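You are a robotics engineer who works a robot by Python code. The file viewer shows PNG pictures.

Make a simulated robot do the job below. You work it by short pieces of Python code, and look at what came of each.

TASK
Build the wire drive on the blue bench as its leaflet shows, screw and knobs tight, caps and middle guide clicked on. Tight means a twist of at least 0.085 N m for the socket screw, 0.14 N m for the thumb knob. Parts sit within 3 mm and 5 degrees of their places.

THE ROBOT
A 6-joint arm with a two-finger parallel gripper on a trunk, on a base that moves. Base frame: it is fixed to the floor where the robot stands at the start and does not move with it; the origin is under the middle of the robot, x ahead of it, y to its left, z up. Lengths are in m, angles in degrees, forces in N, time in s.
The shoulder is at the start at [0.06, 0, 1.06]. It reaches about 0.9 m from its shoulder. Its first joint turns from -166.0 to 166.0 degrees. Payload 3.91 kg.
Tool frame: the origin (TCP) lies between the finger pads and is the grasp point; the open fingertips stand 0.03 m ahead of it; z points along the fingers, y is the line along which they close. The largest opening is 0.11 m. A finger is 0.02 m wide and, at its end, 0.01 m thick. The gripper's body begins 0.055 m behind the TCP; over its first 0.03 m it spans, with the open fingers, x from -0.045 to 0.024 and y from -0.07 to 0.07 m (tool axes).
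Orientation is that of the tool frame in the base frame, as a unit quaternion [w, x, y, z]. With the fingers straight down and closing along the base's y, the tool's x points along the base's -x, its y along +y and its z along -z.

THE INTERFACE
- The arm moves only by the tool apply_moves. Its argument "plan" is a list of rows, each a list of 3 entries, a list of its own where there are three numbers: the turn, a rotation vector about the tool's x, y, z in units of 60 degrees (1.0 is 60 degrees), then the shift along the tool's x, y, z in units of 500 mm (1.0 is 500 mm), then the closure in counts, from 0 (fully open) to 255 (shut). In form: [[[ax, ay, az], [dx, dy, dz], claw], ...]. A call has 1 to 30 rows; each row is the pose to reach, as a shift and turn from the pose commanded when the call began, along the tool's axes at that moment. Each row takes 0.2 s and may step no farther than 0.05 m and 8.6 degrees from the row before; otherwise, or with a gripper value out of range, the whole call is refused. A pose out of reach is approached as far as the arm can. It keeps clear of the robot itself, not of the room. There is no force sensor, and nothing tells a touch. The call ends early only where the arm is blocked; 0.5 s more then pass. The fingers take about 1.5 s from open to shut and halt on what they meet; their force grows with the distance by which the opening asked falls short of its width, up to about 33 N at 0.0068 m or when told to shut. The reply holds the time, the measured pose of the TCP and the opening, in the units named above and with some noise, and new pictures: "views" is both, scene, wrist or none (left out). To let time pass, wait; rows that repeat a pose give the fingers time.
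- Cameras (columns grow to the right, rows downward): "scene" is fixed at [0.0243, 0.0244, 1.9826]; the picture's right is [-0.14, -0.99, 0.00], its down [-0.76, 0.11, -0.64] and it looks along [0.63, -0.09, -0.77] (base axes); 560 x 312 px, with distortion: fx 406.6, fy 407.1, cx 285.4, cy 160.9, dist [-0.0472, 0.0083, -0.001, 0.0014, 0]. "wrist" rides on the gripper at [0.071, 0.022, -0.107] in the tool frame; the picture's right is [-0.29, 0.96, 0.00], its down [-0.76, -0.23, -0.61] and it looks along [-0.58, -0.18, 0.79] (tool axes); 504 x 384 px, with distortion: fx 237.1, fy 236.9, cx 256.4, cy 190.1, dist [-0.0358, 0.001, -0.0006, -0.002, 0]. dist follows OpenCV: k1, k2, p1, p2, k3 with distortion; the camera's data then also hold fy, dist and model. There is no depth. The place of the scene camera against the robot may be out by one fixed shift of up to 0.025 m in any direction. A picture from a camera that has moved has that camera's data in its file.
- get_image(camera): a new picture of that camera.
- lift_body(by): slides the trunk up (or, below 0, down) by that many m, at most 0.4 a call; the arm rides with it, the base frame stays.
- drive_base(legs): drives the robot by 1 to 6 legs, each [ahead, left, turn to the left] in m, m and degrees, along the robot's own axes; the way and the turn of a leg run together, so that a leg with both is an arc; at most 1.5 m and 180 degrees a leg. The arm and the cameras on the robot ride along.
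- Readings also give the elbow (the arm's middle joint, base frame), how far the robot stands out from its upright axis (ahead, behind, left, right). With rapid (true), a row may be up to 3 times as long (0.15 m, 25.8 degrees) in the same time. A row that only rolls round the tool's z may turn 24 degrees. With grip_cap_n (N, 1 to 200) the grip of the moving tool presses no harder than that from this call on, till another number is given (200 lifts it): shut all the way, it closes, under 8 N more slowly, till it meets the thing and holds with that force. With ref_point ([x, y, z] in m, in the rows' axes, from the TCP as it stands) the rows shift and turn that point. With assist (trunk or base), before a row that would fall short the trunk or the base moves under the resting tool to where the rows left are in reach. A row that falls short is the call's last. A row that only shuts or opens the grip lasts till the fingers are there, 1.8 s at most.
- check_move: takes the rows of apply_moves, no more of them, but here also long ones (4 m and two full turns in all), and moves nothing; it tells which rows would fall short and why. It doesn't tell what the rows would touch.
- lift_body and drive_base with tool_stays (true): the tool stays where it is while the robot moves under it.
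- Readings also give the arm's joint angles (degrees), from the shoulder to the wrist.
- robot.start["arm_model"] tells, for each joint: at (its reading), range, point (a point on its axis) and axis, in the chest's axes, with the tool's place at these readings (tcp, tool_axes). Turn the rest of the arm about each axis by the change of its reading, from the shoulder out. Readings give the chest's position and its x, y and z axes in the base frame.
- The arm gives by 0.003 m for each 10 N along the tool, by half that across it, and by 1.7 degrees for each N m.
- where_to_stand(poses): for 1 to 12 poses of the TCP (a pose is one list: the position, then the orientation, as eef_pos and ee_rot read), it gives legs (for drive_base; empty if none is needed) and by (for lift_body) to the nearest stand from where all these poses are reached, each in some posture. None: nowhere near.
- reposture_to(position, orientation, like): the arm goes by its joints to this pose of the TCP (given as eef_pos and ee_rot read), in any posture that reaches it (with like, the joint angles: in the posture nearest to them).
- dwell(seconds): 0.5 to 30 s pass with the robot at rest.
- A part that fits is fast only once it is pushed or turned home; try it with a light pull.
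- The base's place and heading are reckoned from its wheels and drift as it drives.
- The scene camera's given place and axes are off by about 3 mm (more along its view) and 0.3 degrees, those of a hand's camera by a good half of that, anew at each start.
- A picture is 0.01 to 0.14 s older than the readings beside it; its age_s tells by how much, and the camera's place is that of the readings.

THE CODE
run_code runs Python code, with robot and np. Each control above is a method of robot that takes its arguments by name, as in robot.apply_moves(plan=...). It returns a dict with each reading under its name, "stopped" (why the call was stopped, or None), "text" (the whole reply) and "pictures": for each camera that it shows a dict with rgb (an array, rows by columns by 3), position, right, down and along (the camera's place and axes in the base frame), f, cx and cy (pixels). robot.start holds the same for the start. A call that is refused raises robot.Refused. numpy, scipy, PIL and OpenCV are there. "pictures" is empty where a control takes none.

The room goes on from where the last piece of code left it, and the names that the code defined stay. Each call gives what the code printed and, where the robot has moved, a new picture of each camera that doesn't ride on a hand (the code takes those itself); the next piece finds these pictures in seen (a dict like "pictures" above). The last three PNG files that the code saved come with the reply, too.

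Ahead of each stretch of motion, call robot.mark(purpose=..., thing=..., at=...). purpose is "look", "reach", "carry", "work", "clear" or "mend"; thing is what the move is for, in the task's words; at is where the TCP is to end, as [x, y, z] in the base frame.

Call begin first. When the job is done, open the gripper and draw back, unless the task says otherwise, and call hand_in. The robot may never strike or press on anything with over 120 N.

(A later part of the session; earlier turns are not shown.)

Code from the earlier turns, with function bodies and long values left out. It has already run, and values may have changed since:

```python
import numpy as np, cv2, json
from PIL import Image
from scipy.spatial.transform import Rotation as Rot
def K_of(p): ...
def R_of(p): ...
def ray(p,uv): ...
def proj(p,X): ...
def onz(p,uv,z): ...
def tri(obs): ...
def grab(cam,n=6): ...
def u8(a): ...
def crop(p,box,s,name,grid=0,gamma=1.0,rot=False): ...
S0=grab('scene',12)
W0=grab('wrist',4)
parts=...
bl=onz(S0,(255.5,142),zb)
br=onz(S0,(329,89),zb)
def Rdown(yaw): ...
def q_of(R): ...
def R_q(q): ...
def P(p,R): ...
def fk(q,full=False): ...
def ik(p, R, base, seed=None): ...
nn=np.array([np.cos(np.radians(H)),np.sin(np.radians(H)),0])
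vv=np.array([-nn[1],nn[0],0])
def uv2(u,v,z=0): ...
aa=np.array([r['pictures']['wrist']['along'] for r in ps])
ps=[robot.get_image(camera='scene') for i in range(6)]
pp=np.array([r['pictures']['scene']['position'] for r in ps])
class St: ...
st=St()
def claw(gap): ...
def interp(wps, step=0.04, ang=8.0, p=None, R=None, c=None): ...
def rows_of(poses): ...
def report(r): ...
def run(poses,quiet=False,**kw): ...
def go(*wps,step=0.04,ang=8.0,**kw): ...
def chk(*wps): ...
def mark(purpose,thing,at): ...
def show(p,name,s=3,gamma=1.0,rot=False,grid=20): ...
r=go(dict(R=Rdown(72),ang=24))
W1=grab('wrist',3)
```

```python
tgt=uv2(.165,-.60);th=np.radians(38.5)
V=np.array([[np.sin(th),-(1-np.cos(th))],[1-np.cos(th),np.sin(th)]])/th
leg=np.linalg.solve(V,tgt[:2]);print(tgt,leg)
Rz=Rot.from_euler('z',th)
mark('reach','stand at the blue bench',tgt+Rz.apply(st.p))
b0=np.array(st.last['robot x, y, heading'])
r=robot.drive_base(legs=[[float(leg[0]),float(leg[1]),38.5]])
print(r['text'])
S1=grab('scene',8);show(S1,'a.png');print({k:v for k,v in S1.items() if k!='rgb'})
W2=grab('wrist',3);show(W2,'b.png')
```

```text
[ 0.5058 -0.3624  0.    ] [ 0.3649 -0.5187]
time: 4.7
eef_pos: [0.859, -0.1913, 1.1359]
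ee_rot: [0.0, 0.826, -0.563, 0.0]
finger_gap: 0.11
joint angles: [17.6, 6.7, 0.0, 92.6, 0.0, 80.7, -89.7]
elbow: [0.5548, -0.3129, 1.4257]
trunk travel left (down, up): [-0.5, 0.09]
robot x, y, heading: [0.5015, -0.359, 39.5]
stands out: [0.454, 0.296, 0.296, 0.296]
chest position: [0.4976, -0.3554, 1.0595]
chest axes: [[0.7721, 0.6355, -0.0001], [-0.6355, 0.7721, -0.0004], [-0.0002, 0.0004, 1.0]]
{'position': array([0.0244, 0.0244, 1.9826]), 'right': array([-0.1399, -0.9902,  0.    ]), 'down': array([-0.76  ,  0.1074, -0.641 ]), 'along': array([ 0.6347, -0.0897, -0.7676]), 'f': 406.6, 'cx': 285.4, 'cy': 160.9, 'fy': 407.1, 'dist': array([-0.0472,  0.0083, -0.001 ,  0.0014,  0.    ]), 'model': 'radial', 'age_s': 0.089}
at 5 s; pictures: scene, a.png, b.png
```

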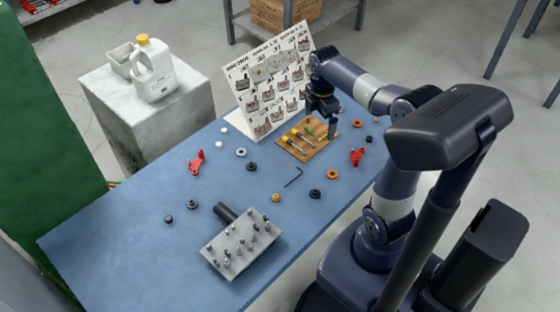

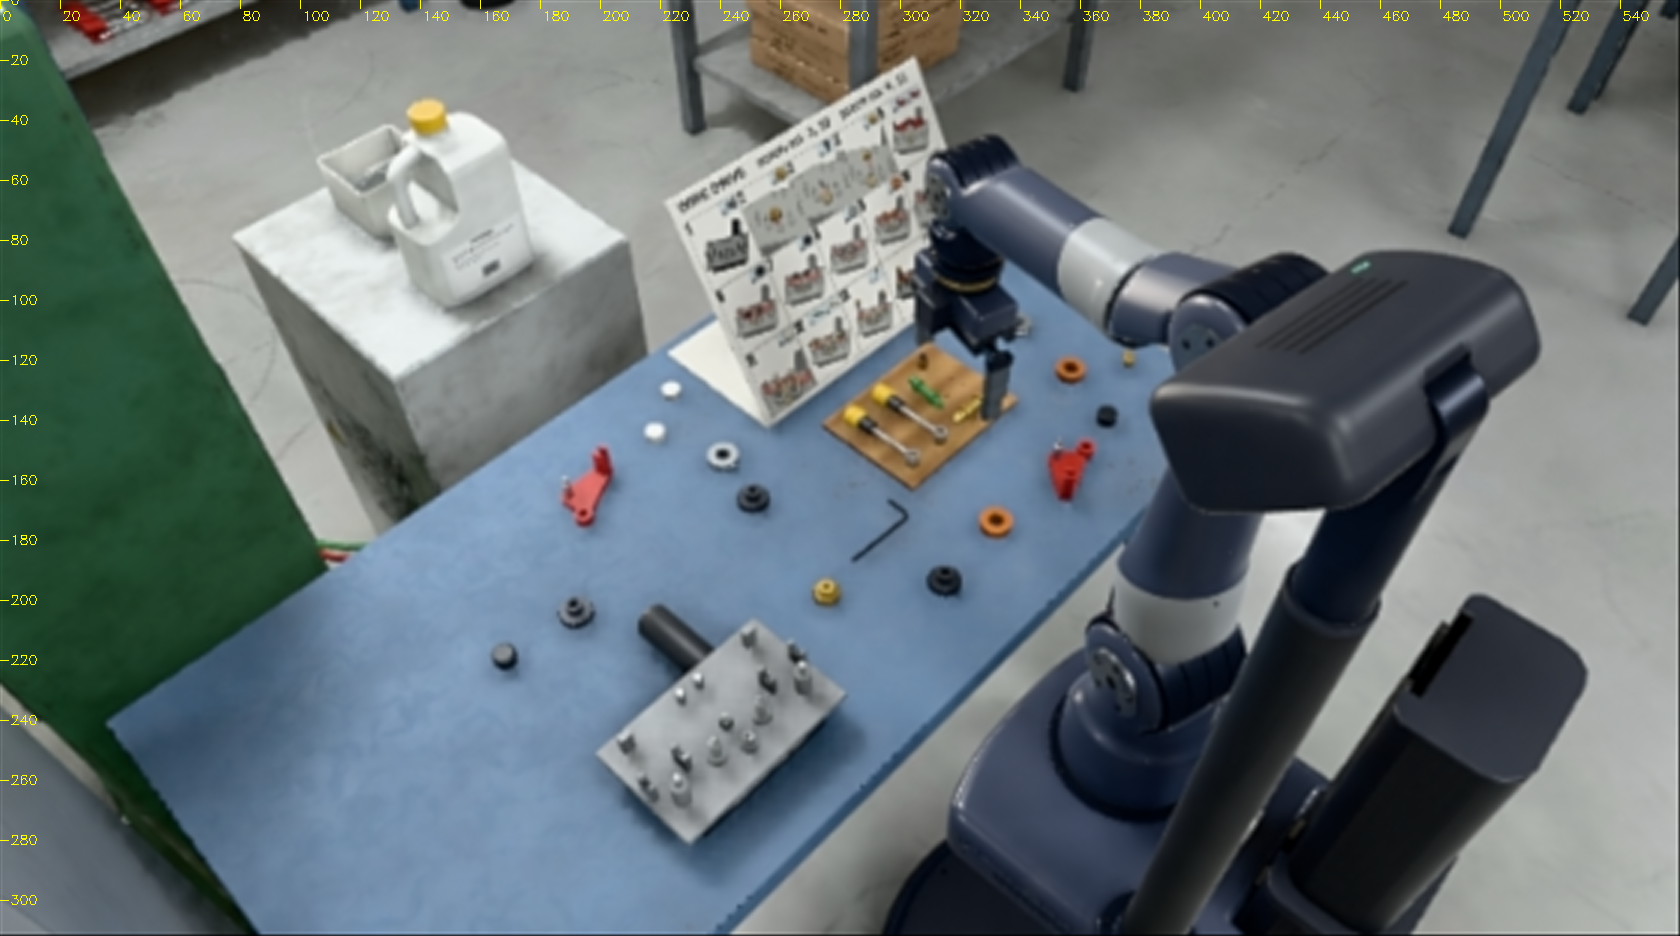

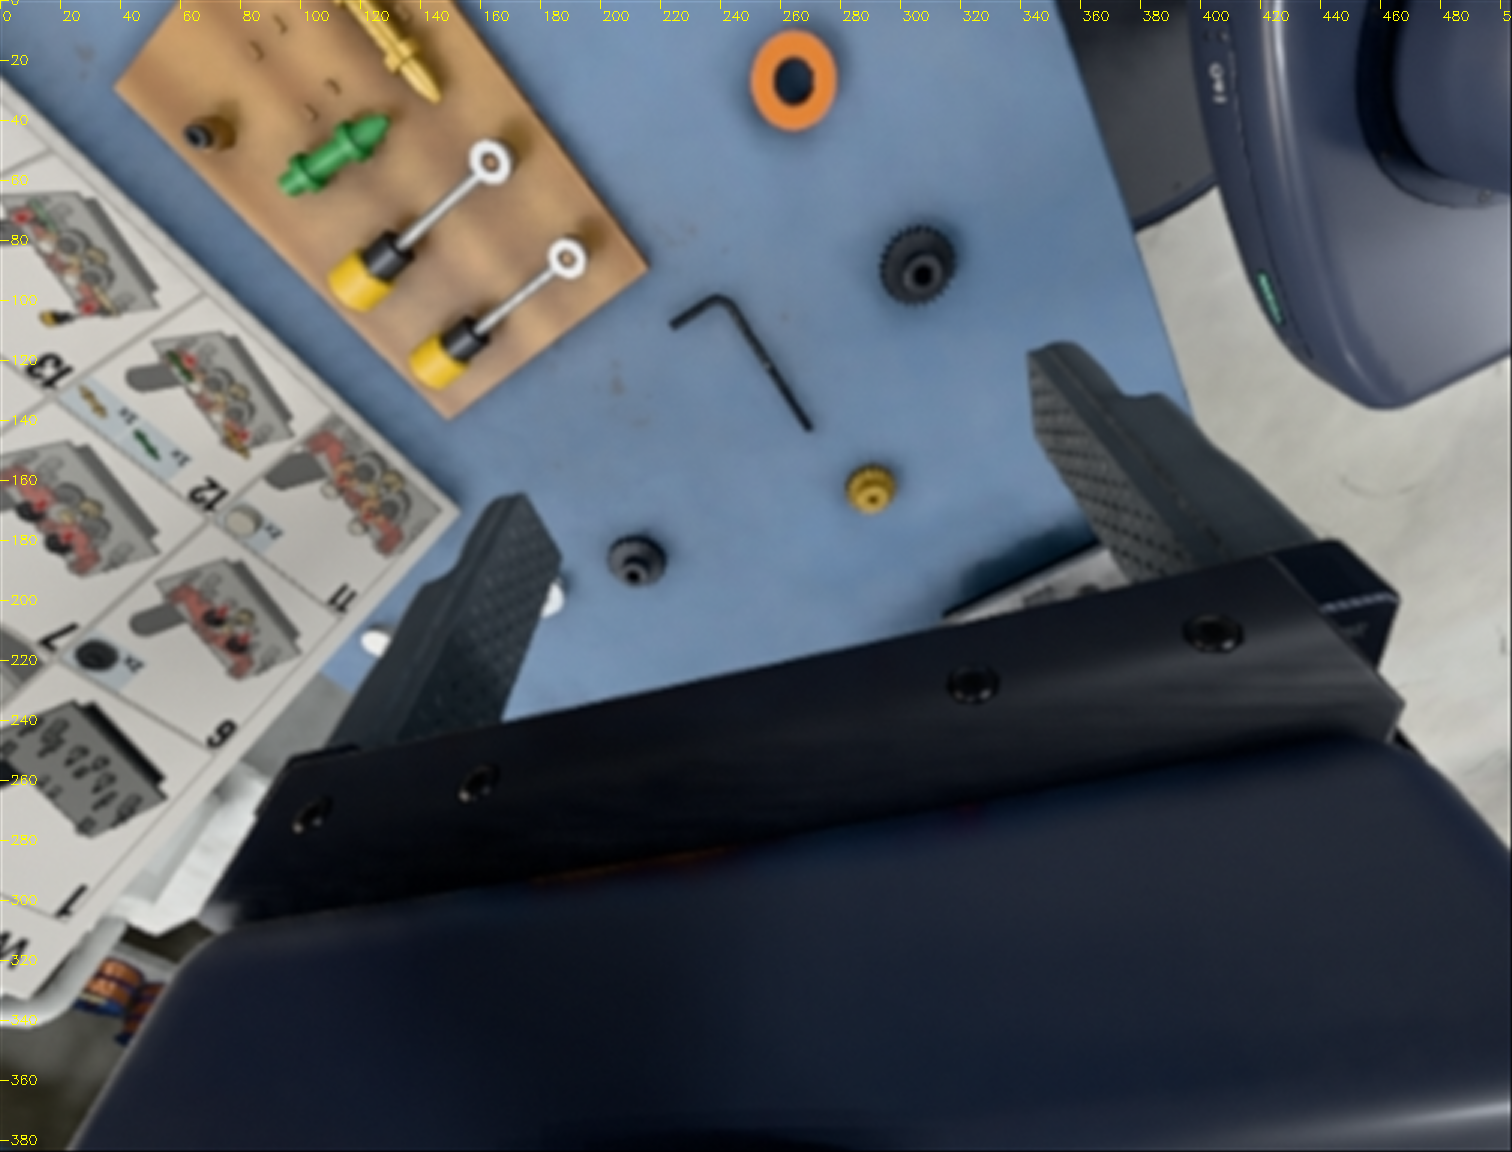

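```python
r=robot.get_image(camera='wrist')
st.p=np.array([0.859,-0.1913,1.1359]);st.R=Rdown(39.46+72)
print(np.degrees((R_q([0.0,0.826,-0.563,0.0])*st.R.inv()).as_rotvec()))
base=(0.4985,-0.3565,39.46,1.0595)
# camera in tool frame (from first pictures)
Rt=Rdown(0);pc_t=np.array([0.071,0.022,-0.107]);Rc_t=Rt.inv().as_matrix()@R_of(W0)
print(Rt.inv().apply(W0['position']-np.array(robot.start['eef_pos'])),Rc_t)
def camat(p,R):
    q=dict(W0);M=R.as_matrix()@Rc_t
    q['position']=np.array(p)+R.apply(pc_t);q['right'],q['down'],q['along']=M.T;return q
# check odometry against the scene picture
for k,uv in(('or1',(264.5,26.5)),('gear3',(306,88)),('pinion',(290.5,163)),('gear1',(212,187))):
    print(k,onz(W2,uv,.868),onz(S0,parts[k],.868))
print(onz(W2,(152.5,171),.86),bl)
Lo=bl.copy();Le=(br-bl)/np.linalg.norm(br-bl);Lu=np.array([.12,.0925,.265]);Lh=np.linalg.norm(Lu);Lu=Lu/Lh;Lu-=Le*(Lu@Le);Ln=np.cross(Le,Lu);Lw=np.linalg.norm(br-bl)
print(Ln,Lw,Lh)
def leafpose(a,b,d,px=(256,95)):
    dc=np.array([(px[0]-256.4)/237,(px[1]-190)/237,1]);dc/=np.linalg.norm(dc)
    rc=np.array([1,-.1,0.]);rc-=dc*(rc@dc);rc/=np.linalg.norm(rc)
    Mc=np.c_[dc,rc,np.cross(dc,rc)];Mw=np.c_[-Ln,-Le,np.cross(-Ln,-Le)]
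    Rcw=Mw@Mc.T;R=Rot.from_matrix(Rcw@Rc_t.T)
    c=Lo+a*Le+b*Lu+d*Ln
    return c-R.apply(pc_t),R
LP=[leafpose(a,b,.19) for a,b in((.12,.225),(.31,.225),(.31,.085),(.12,.085))]
for p,R in LP:
    tips=[p+R.apply([x,y,.03]) for x in(-.01,.01) for y in(-.065,.065)]+[p+R.apply([x,y,-.055]) for x in(-.045,.024) for y in(-.07,.07)]
    print(p,R.apply([0,0,1]),'clear',min((t-Lo)@Ln for t in tips),'camz',(p+R.apply(pc_t))[2],ik(p,R,base))
print(chk(*[dict(p=p,R=R) for p,R in LP]))
```

```text
[-0.     -0.     -0.0165]
[ 0.0701  0.0227 -0.108 ] [[-0.2886 -0.7602 -0.5821]
 [ 0.9574 -0.2286 -0.1762]
 [ 0.0009 -0.6081  0.7938]]
or1 [ 0.8548 -0.2498  0.868 ] [ 0.8645 -0.258   0.868 ]
gear3 [ 0.7845 -0.1773  0.868 ] [ 0.7914 -0.1841  0.868 ]
pinion [ 0.7861 -0.0447  0.868 ] [ 0.7938 -0.0511  0.868 ]
gear1 [0.932  0.0226 0.868 ] [0.9397 0.0179 0.868 ]
[ 1.0472 -0.0007  0.86  ] [ 1.0594 -0.0088  0.86  ]
[-0.6875 -0.5301  0.4963] 0.4238155523088495 0.3052560400712818
[ 1.1944 -0.0616  1.1255] [ 0.5402  0.451  -0.7105] clear 0.030280224408621426 camz 1.149633933645677 (array([ 22.4,  44.4,   0. ,  52.4,  23.5,  43.3, -44.3]), 0.0)
[ 1.3104 -0.212   1.1255] [ 0.5402  0.451  -0.7105] clear 0.0302802244086214 camz 1.149633933645677 (array([ 38.2,  65.7,   0. ,  13.3,  28.7,  66.1, -52.2]), 0.0)
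[ 1.2554 -0.2545  1.004 ] [ 0.5402  0.451  -0.7105] clear 0.030280224408621333 camz 1.0280966170004875 (array([ 42.1,  57.3,   0. ,  50.6,  42.6,  44.6, -76.5]), 0.0)
[ 1.1394 -0.104   1.004 ] [ 0.5402  0.451  -0.7105] clear 0.03028022440862136 camz 1.0280966170004875 (array([ 25.3,  42.8,   0. ,  77.9,  46.7,  24.7, -72.9]), 0.0)
every row is in reach
at 5 s; pictures: scene
```

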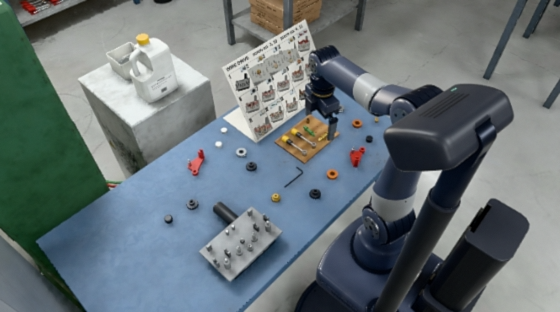

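```python
Lo=np.array([1.0472,-0.0007,.86])
LP=[leafpose(a,b,.19) for a,b in((.12,.225),(.30,.225),(.30,.085),(.12,.085))]
mark('look','leaflet',LP[0][0])
r=go(dict(p=LP[0][0],R=LP[0][1]))
L1=grab('wrist',8)
def rect(p,box,s,name,gamma=1):
    a0,b0,a1,b1=box
    aa,bb=np.meshgrid(np.arange(a0,a1,1/s/1000),np.arange(b1,b0,-1/s/1000))
    X=Lo+aa[...,None]*Le+bb[...,None]*Lu
    uv=proj(p,X.reshape(-1,3)).reshape(*aa.shape,2).astype(np.float32)
    im=255*(np.clip(p['rgb'],0,255)/255)**gamma
    o=u8(cv2.remap(im.astype(np.float32),uv[...,0],uv[...,1],cv2.INTER_CUBIC))
    if name: Image.fromarray(o).save(name)
    return o
show(L1,'a.png',rot=True,grid=0)
rect(L1,(-.01,.1,.30,.32),5,'b.png');
```

```text
t 7.7 pos [ 1.1824 -0.0515  1.1259] err mm [0.2 2.  0.4] rot err [0.21 0.21 0.01] gap 0.11 q [21.3, 42.8, 0.0, 55.1, 23.3, 41.9, -43.5]
at 8 s; pictures: scene, a.png, b.png
```

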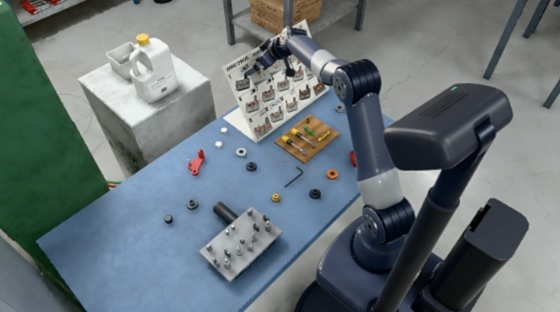

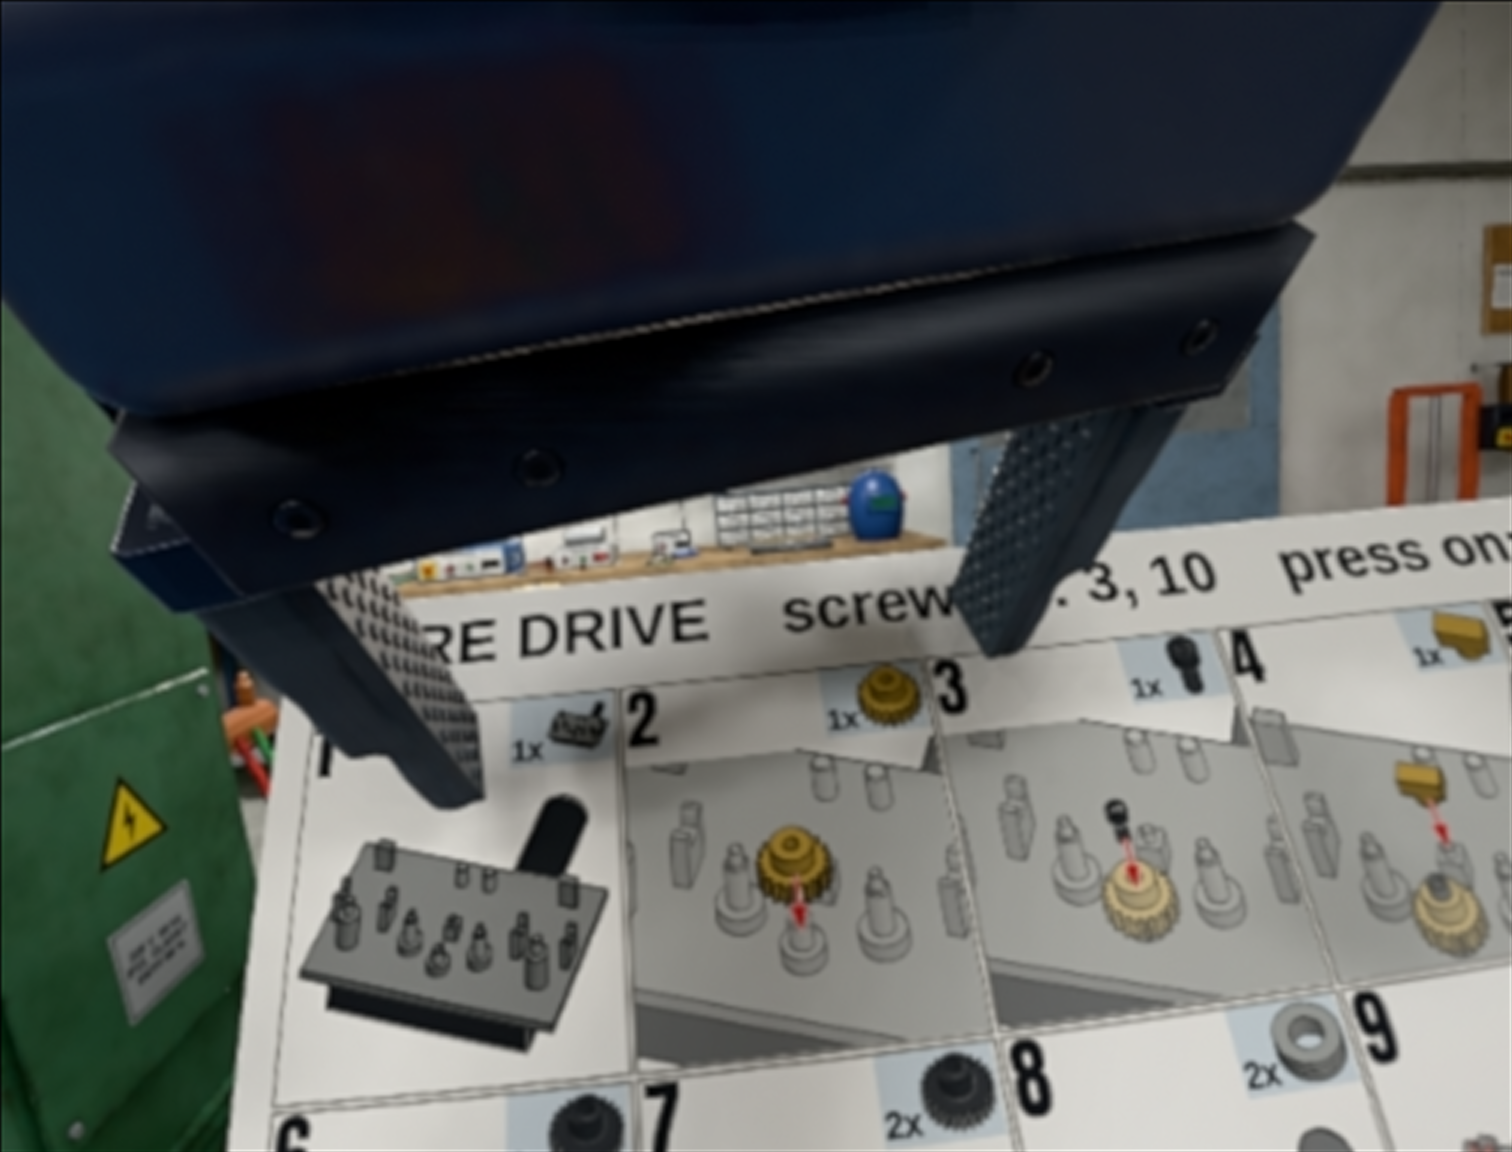

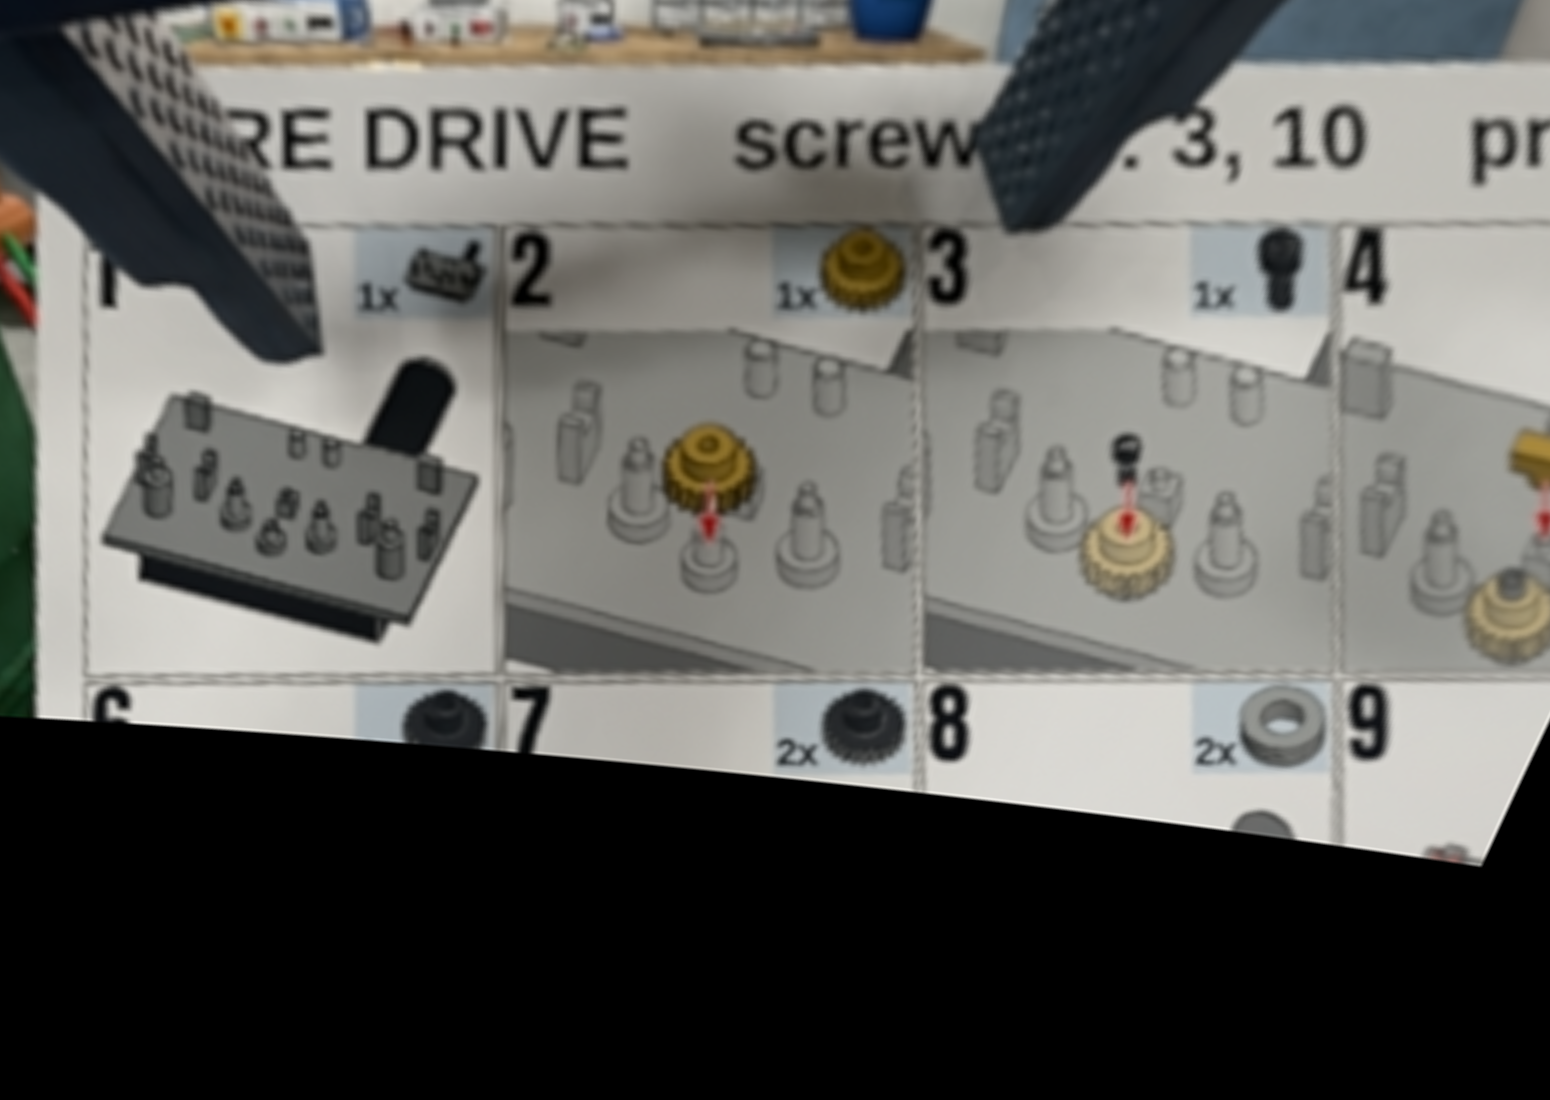

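```python
p,R=leafpose(.345,.16,.19);print(chk(dict(p=p,R=R)))
mark('look','leaflet',p)
r=go(dict(p=p,R=R))
L2=grab('wrist',8)
rect(L2,(.16,.085,.44,.32),6,'a.png');
p,R=leafpose(.30,.062,.185);print(p,chk(dict(p=p,R=R)))
mark('look','leaflet',p)
r=go(dict(p=p,R=R))
L3=grab('wrist',8)
rect(L3,(.16,-.01,.44,.19),6,'b.png');
```

```text
every row is in reach
t 9.4 pos [ 1.2936 -0.2524  1.0692] err mm [-0.5 -1.1  0.1] rot err [0.22 0.34 0.16] gap 0.11 q [41.9, 61.0, 0.0, 32.1, 35.1, 56.4, -64.2] 
[ 1.2315 -0.2428  0.9815] every row is in reach
t 10.5 pos [ 1.2306 -0.2437  0.9814] err mm [-0.9 -0.9 -0.1] rot err [ 0.16 -0.1  -0.14] gap 0.11 q [41.3, 54.9, 0.0, 59.3, 47.6, 39.6, -82.4]
at 10 s; pictures: scene, a.png, b.png
```

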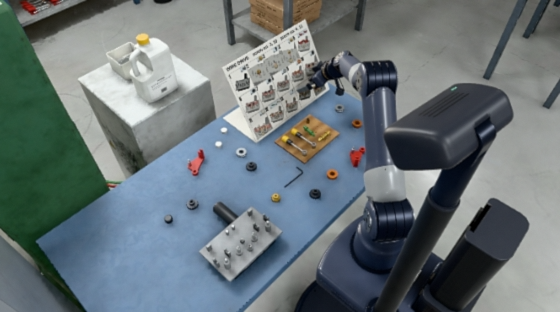

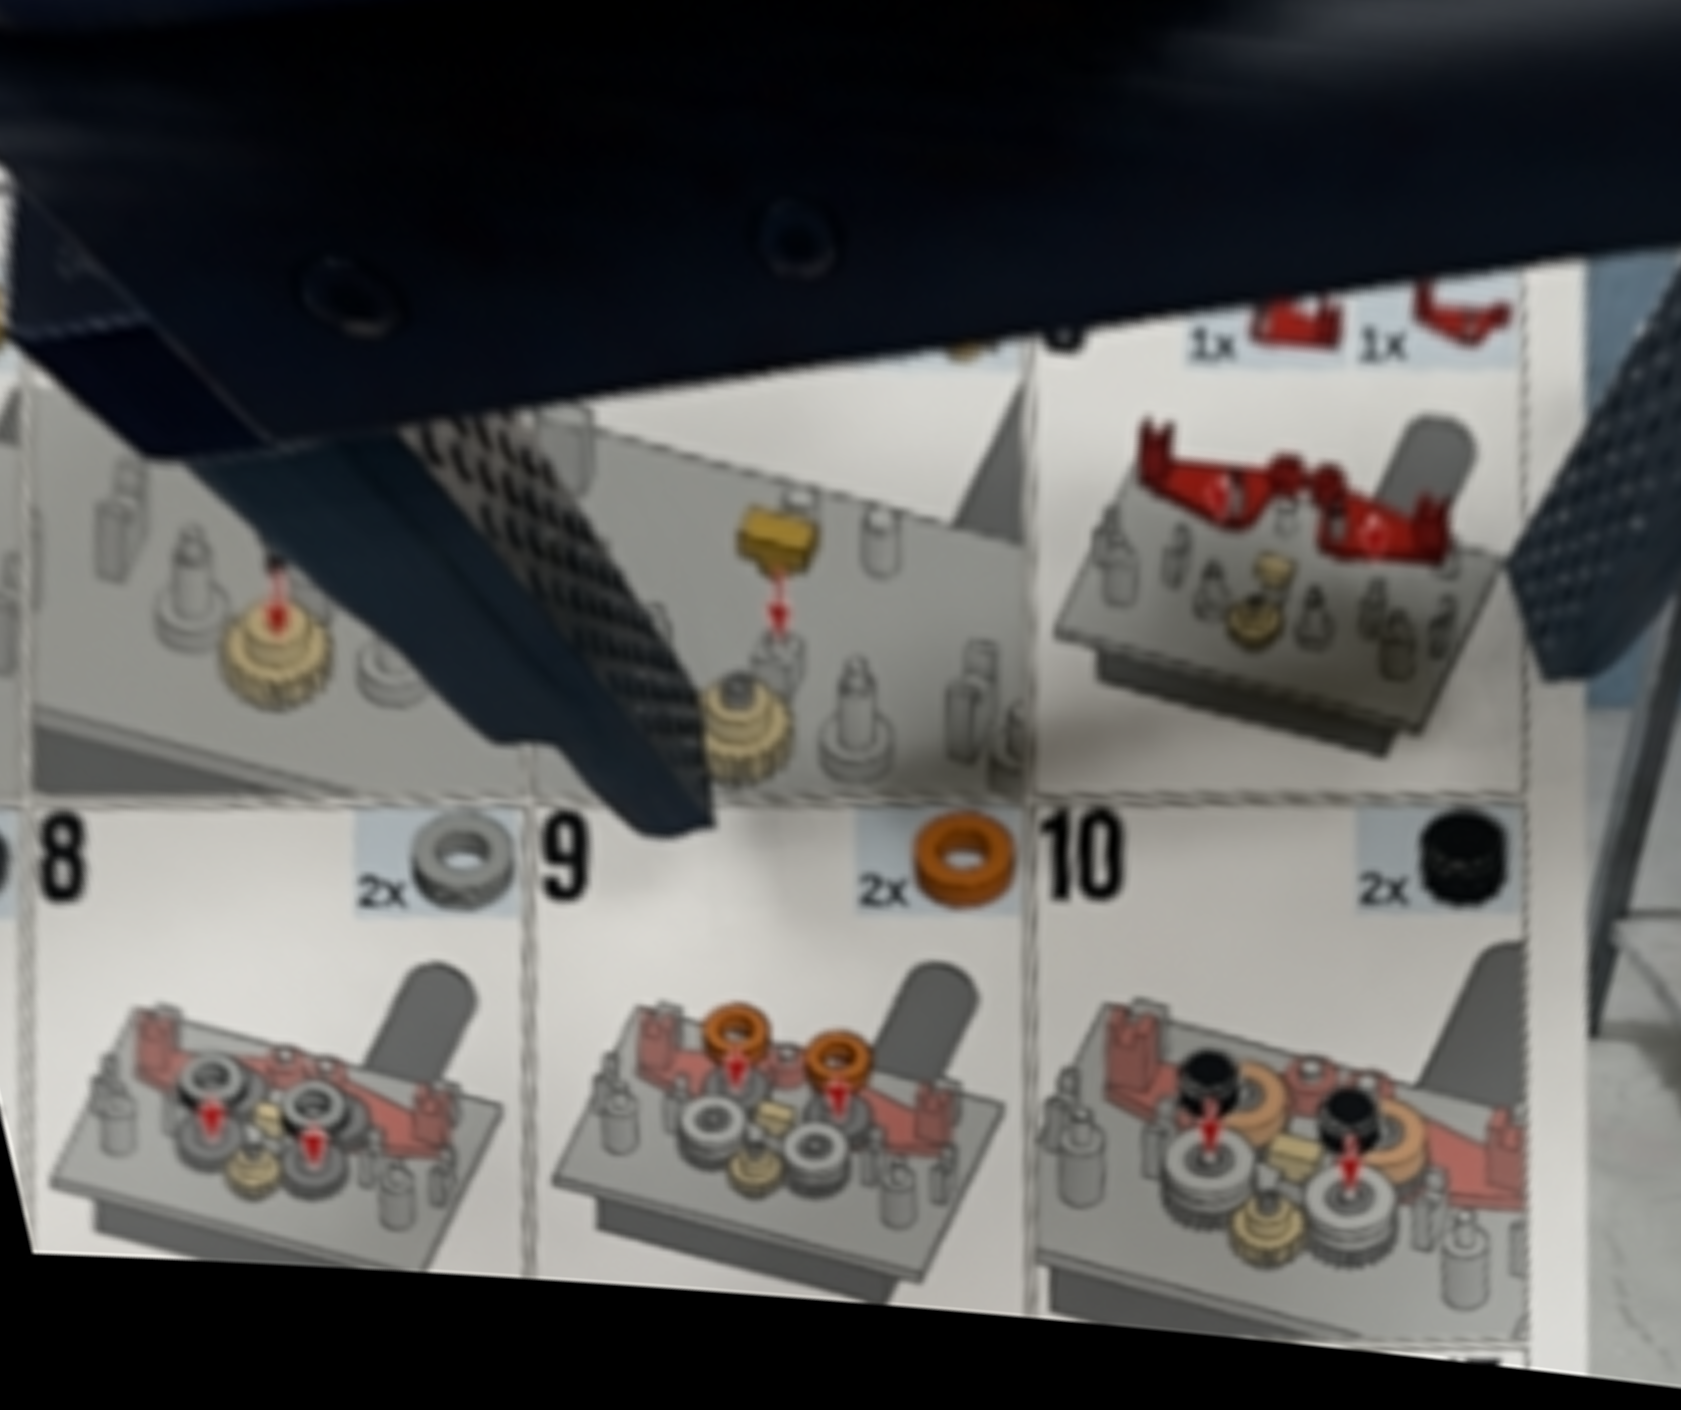

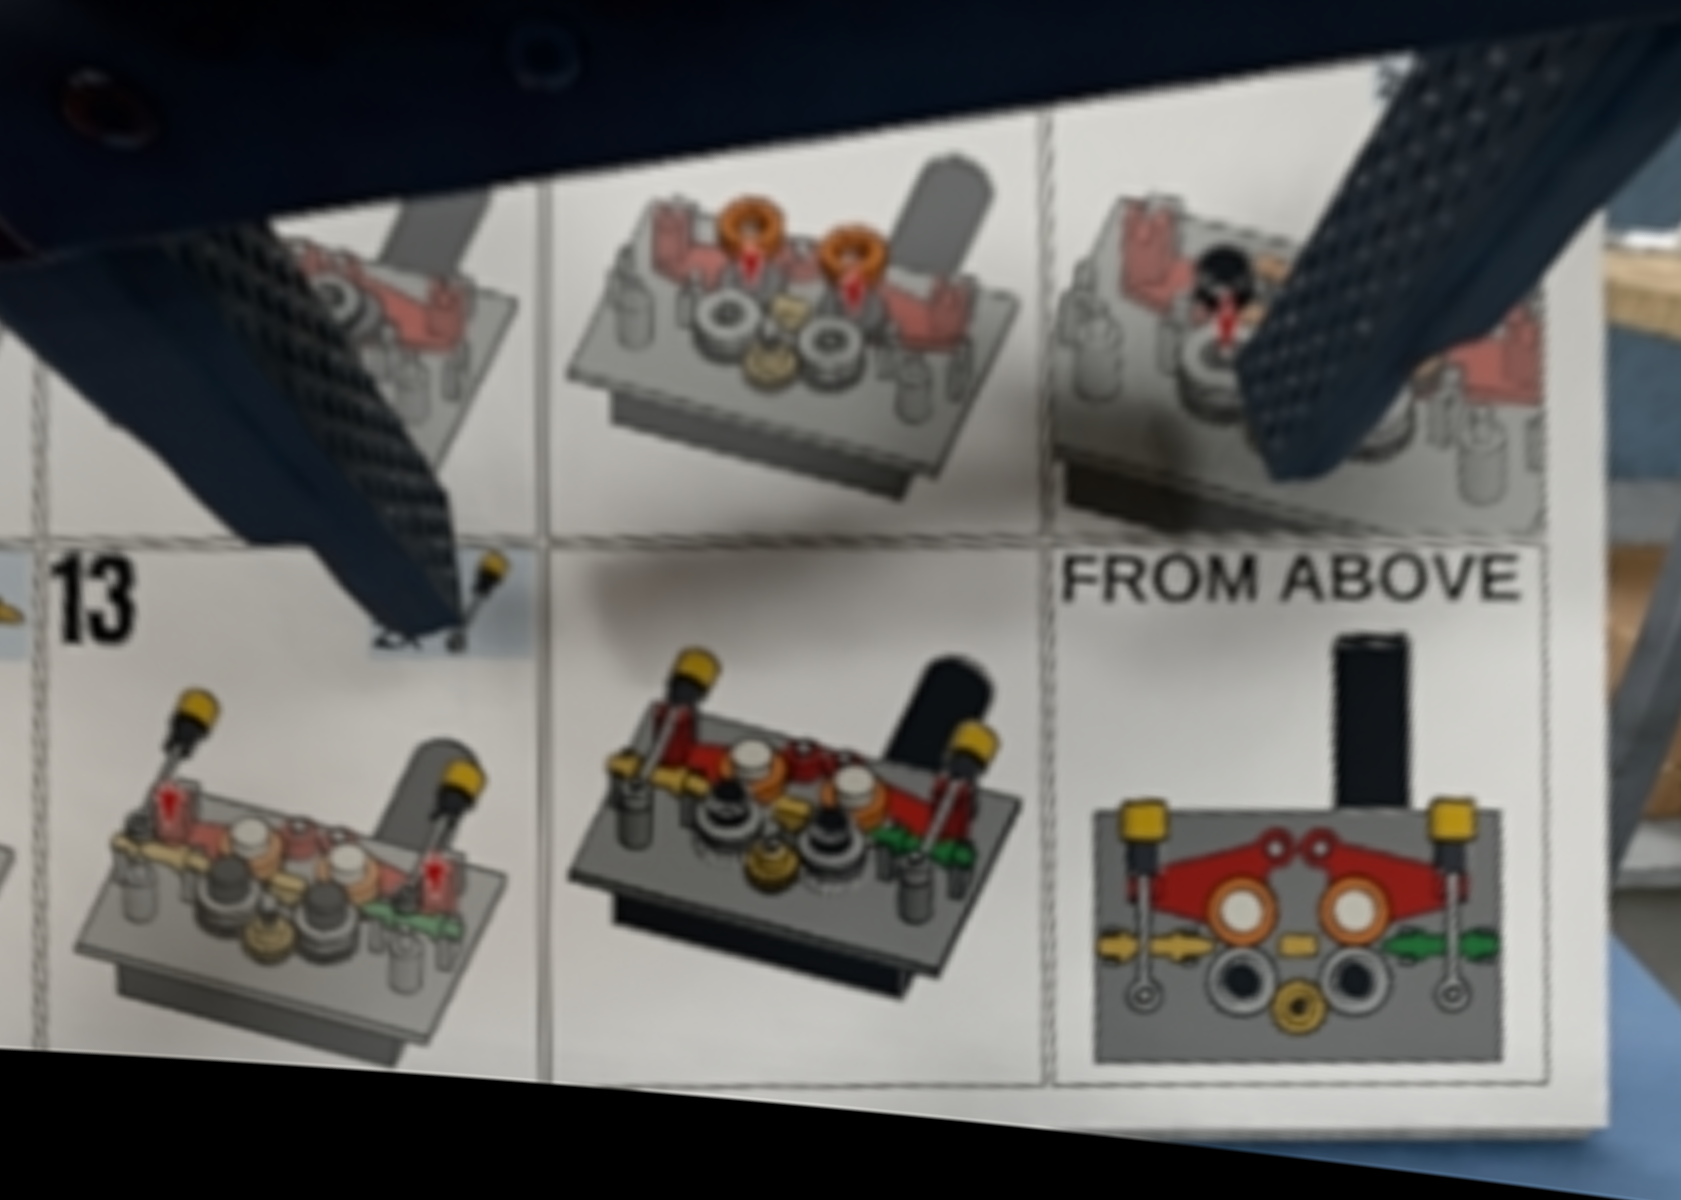

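```python
p,R=leafpose(.092,.072,.185);print(p,chk(dict(p=p,R=R)))
mark('look','leaflet',p)
r=go(dict(p=p,R=R))
L4=grab('wrist',8)
rect(L4,(-.01,-.01,.25,.19),6,'a.png');
rect(L3,(.335,0,.425,.075),16,'b.png',.8);
rect(L3,(.25,0.01,.34,.085),16,'c.png',.7);
```

```text
[ 1.1084 -0.075   0.9902] every row is in reach
t 12.1 pos [ 1.1074 -0.0774  0.9897] err mm [-1.  -2.4 -0.5] rot err [0.17 0.03 0.01] gap 0.11 q [21.3, 41.3, 0.0, 83.9, 52.1, 19.4, -76.2]
at 12 s; pictures: scene, a.png, b.png, c.png
```

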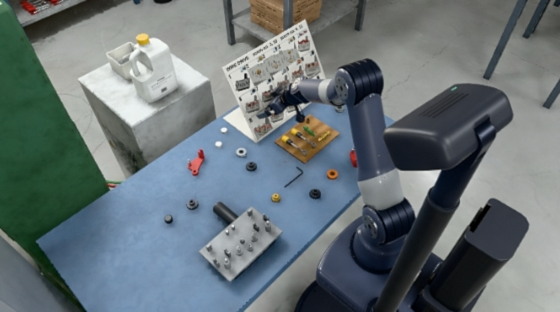

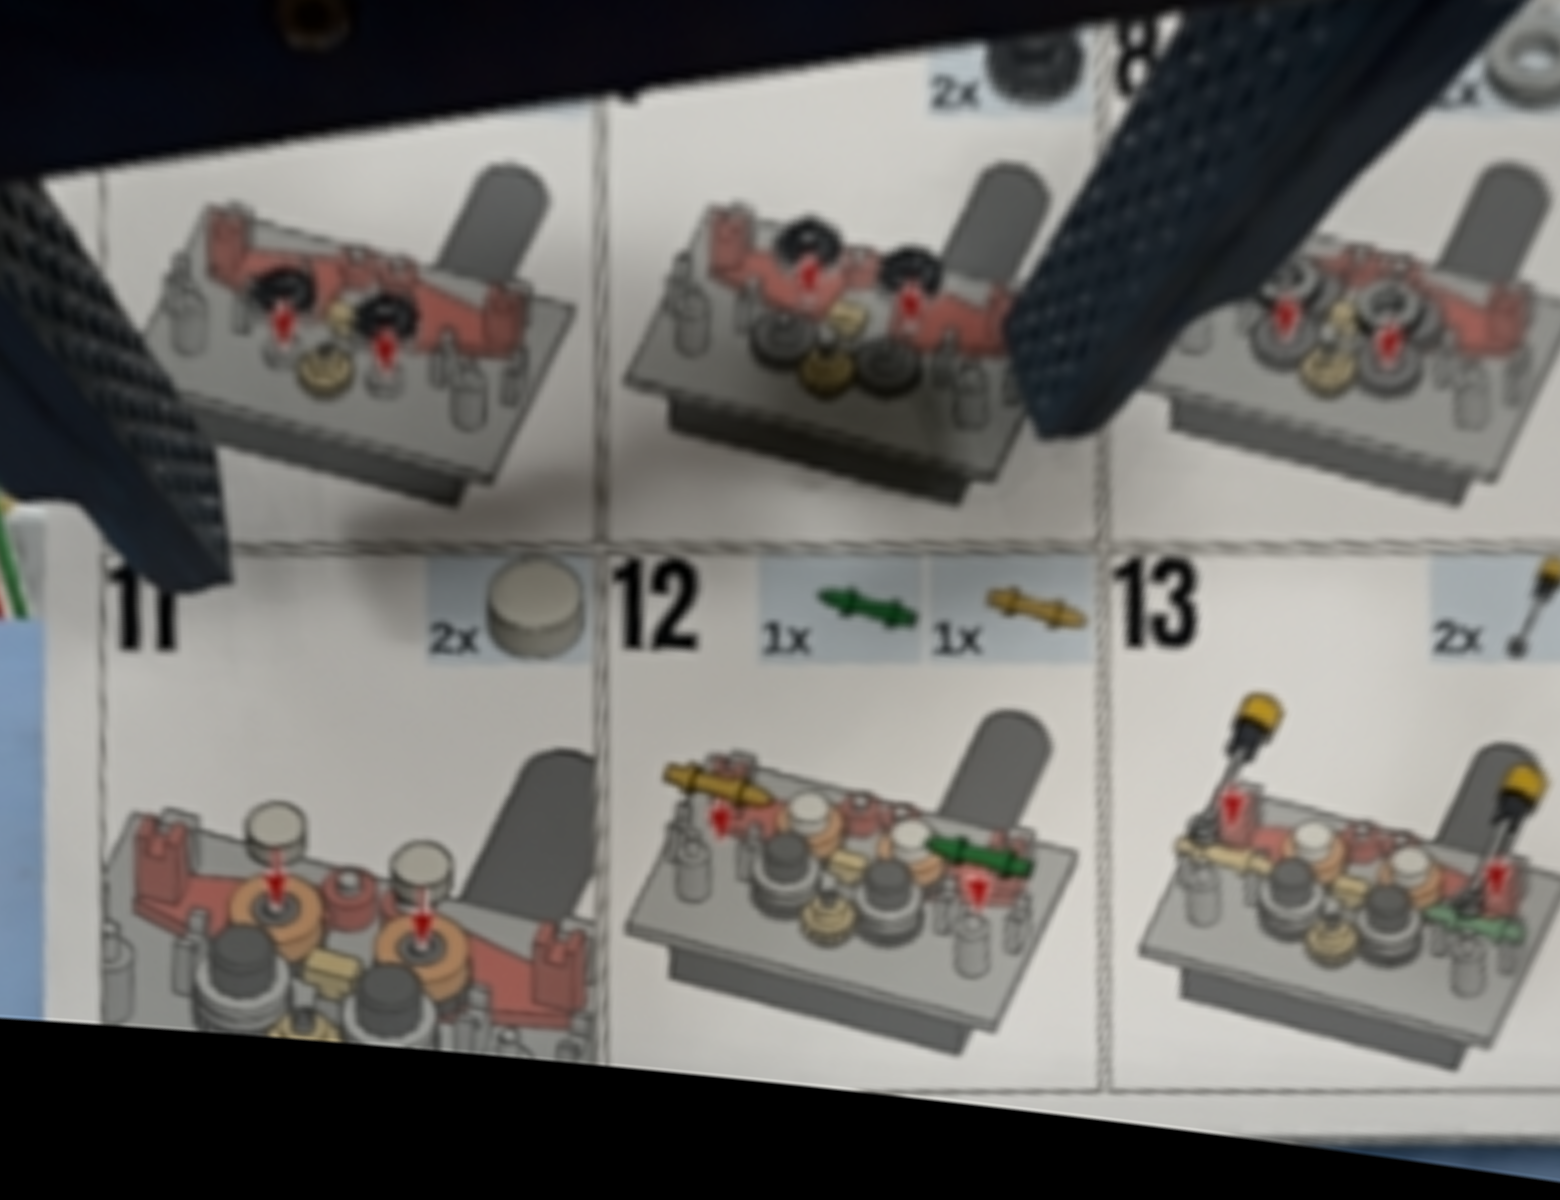

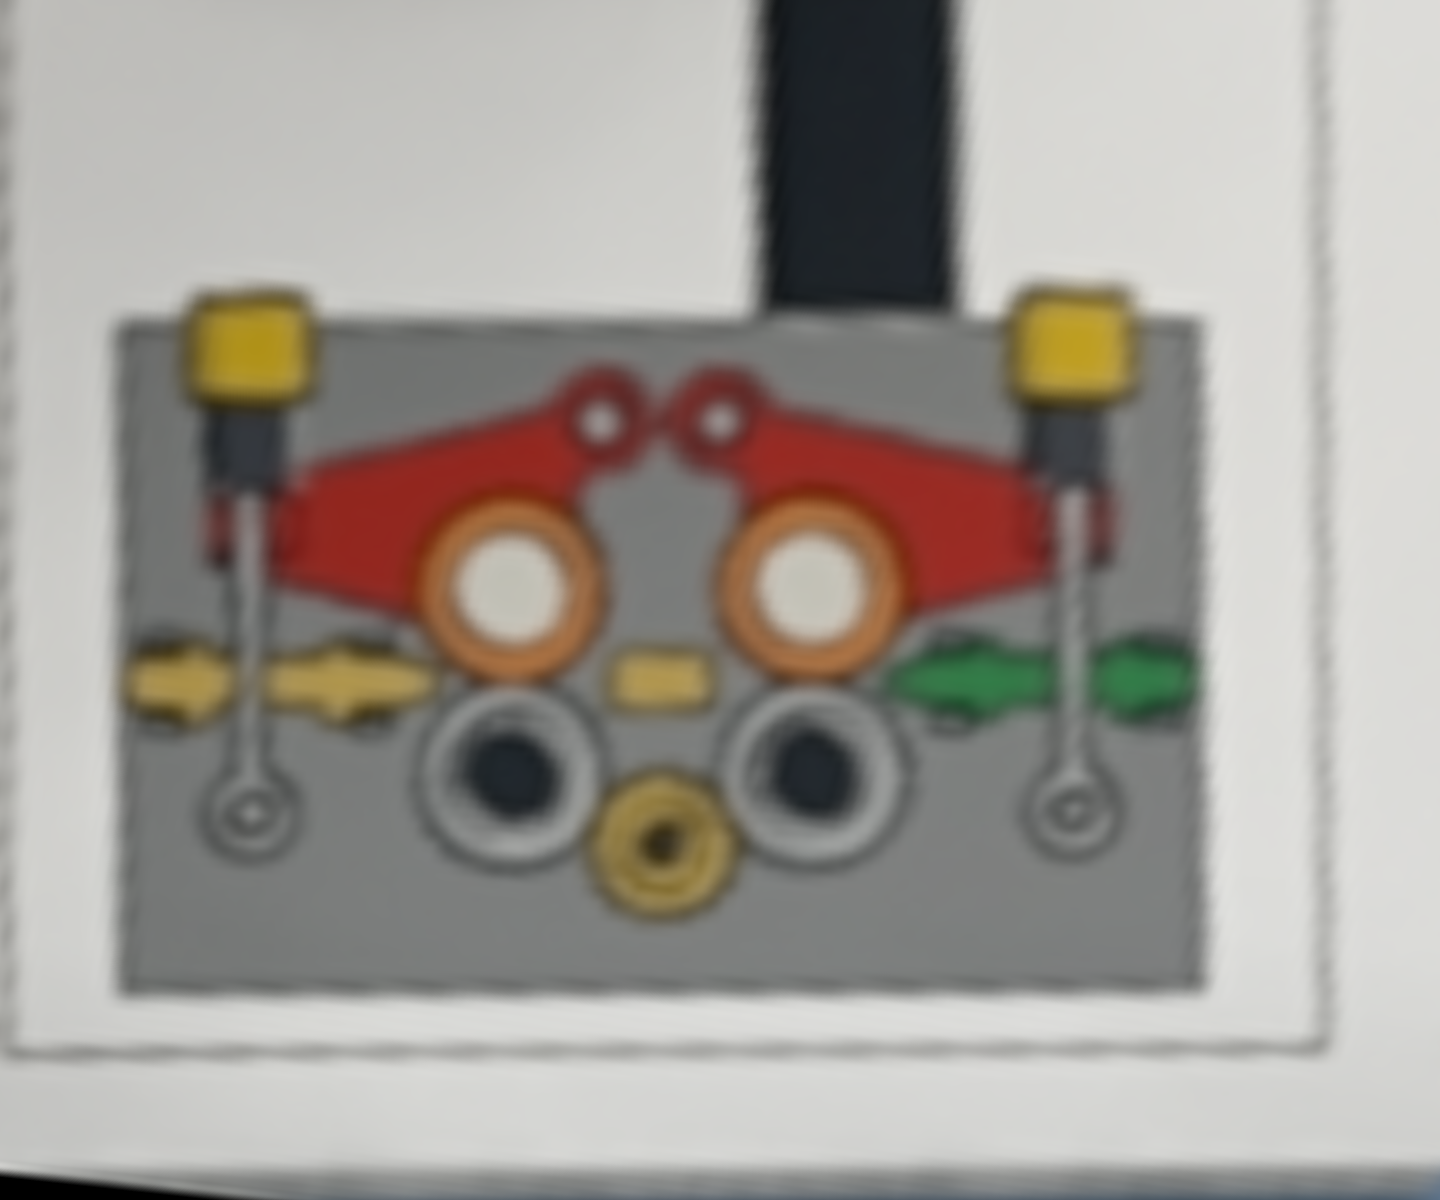

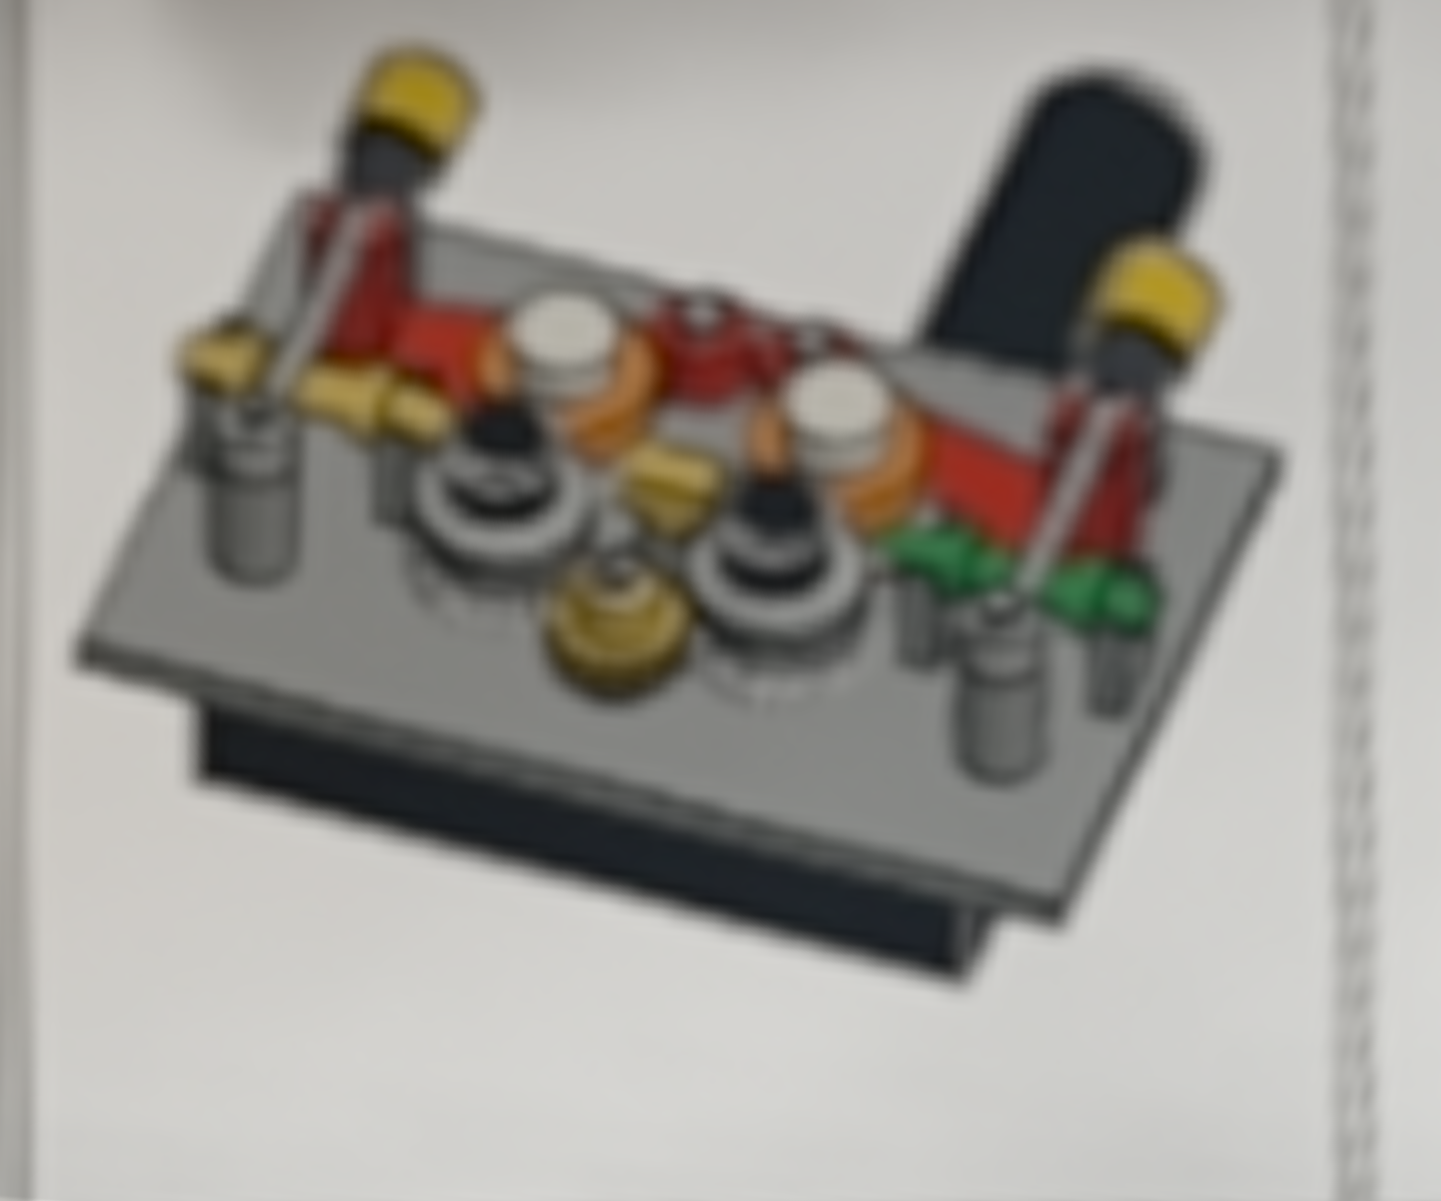

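```python
HH=39.0
def RY(a): return Rdown(HH+a)
V={}  # stored wrist views
def look(name,n=6):
    p=grab('wrist',n);p['cmd']=(st.p.copy(),st.R,st.c);p['read']={k:st.last[k] for k in('eef_pos','ee_rot','finger_gap','joint angles','chest position','time')};V[name]=p
    return p
for nm,p,lg in zip(('L1','L2','L3','L4'),(L1,L2,L3,L4),st.log[-4:]):
    Rt=Rot.from_matrix(R_of(p)@Rc_t.T)
    print(nm,Rt.inv().apply(p['position']-lg[3]),np.degrees((Rt*lg[4].inv()).as_rotvec()),np.degrees((Rt*lg[1].inv()).as_rotvec()),(p['position']-Rt.apply(pc_t)-lg[0])*1e3)
pin0=np.array([0.7861,-0.0447,0.86])
mark('reach','pinion',pin0+[0,0,.04])
p1=pin0+.075*nn+[0,0,.14]
mid=st.p-.06*nn+[0,0,.02]
go(dict(p=mid,R=st.R,c=claw(.06)),dict(p=p1,R=RY(90),c=claw(.06)))
show(look('p1'),'a.png')
go(dict(p=pin0+[0,0,.085],c=claw(.05)))
show(look('p2'),'b.png')
```

```text
L1 [ 0.0699  0.0206 -0.1074] [ 0.0167 -0.0253 -0.043 ] [ 0.2271  0.1881 -0.0284] [1.4601 1.4985 1.6215]
L2 [ 0.0705  0.022  -0.1072] [ 0.1447 -0.053  -0.0072] [0.3642 0.2897 0.1571] [-0.3739 -0.8294  0.5462]
L3 [ 0.0684  0.0202 -0.108 ] [0.0956 0.1553 0.0991] [ 0.2567  0.0565 -0.0447] [ 0.9502 -1.1235  2.5846]
L4 [ 0.0696  0.0222 -0.1064] [ 0.0121  0.1886 -0.0953] [ 0.1825  0.2191 -0.0897] [-0.2746 -1.1813  0.0115]
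t 16.0 pos [0.8435 0.0007 0.9995] err mm [-0.9 -1.8 -0.5] rot err [-0.15 -0.05  0.07] gap 0.0598 q [-7.2, 30.0, 0.0, 88.3, 0.0, 61.8, -82.4] 
t 17.0 pos [ 0.7852 -0.0485  0.9451] err mm [-0.9 -3.8  0.1] rot err [-0.05 -0.1   0.07] gap 0.0505 q [-8.8, 26.2, 0.0, 106.3, -0.1, 47.5, -80.8]
at 17 s; pictures: scene, a.png, b.png
```

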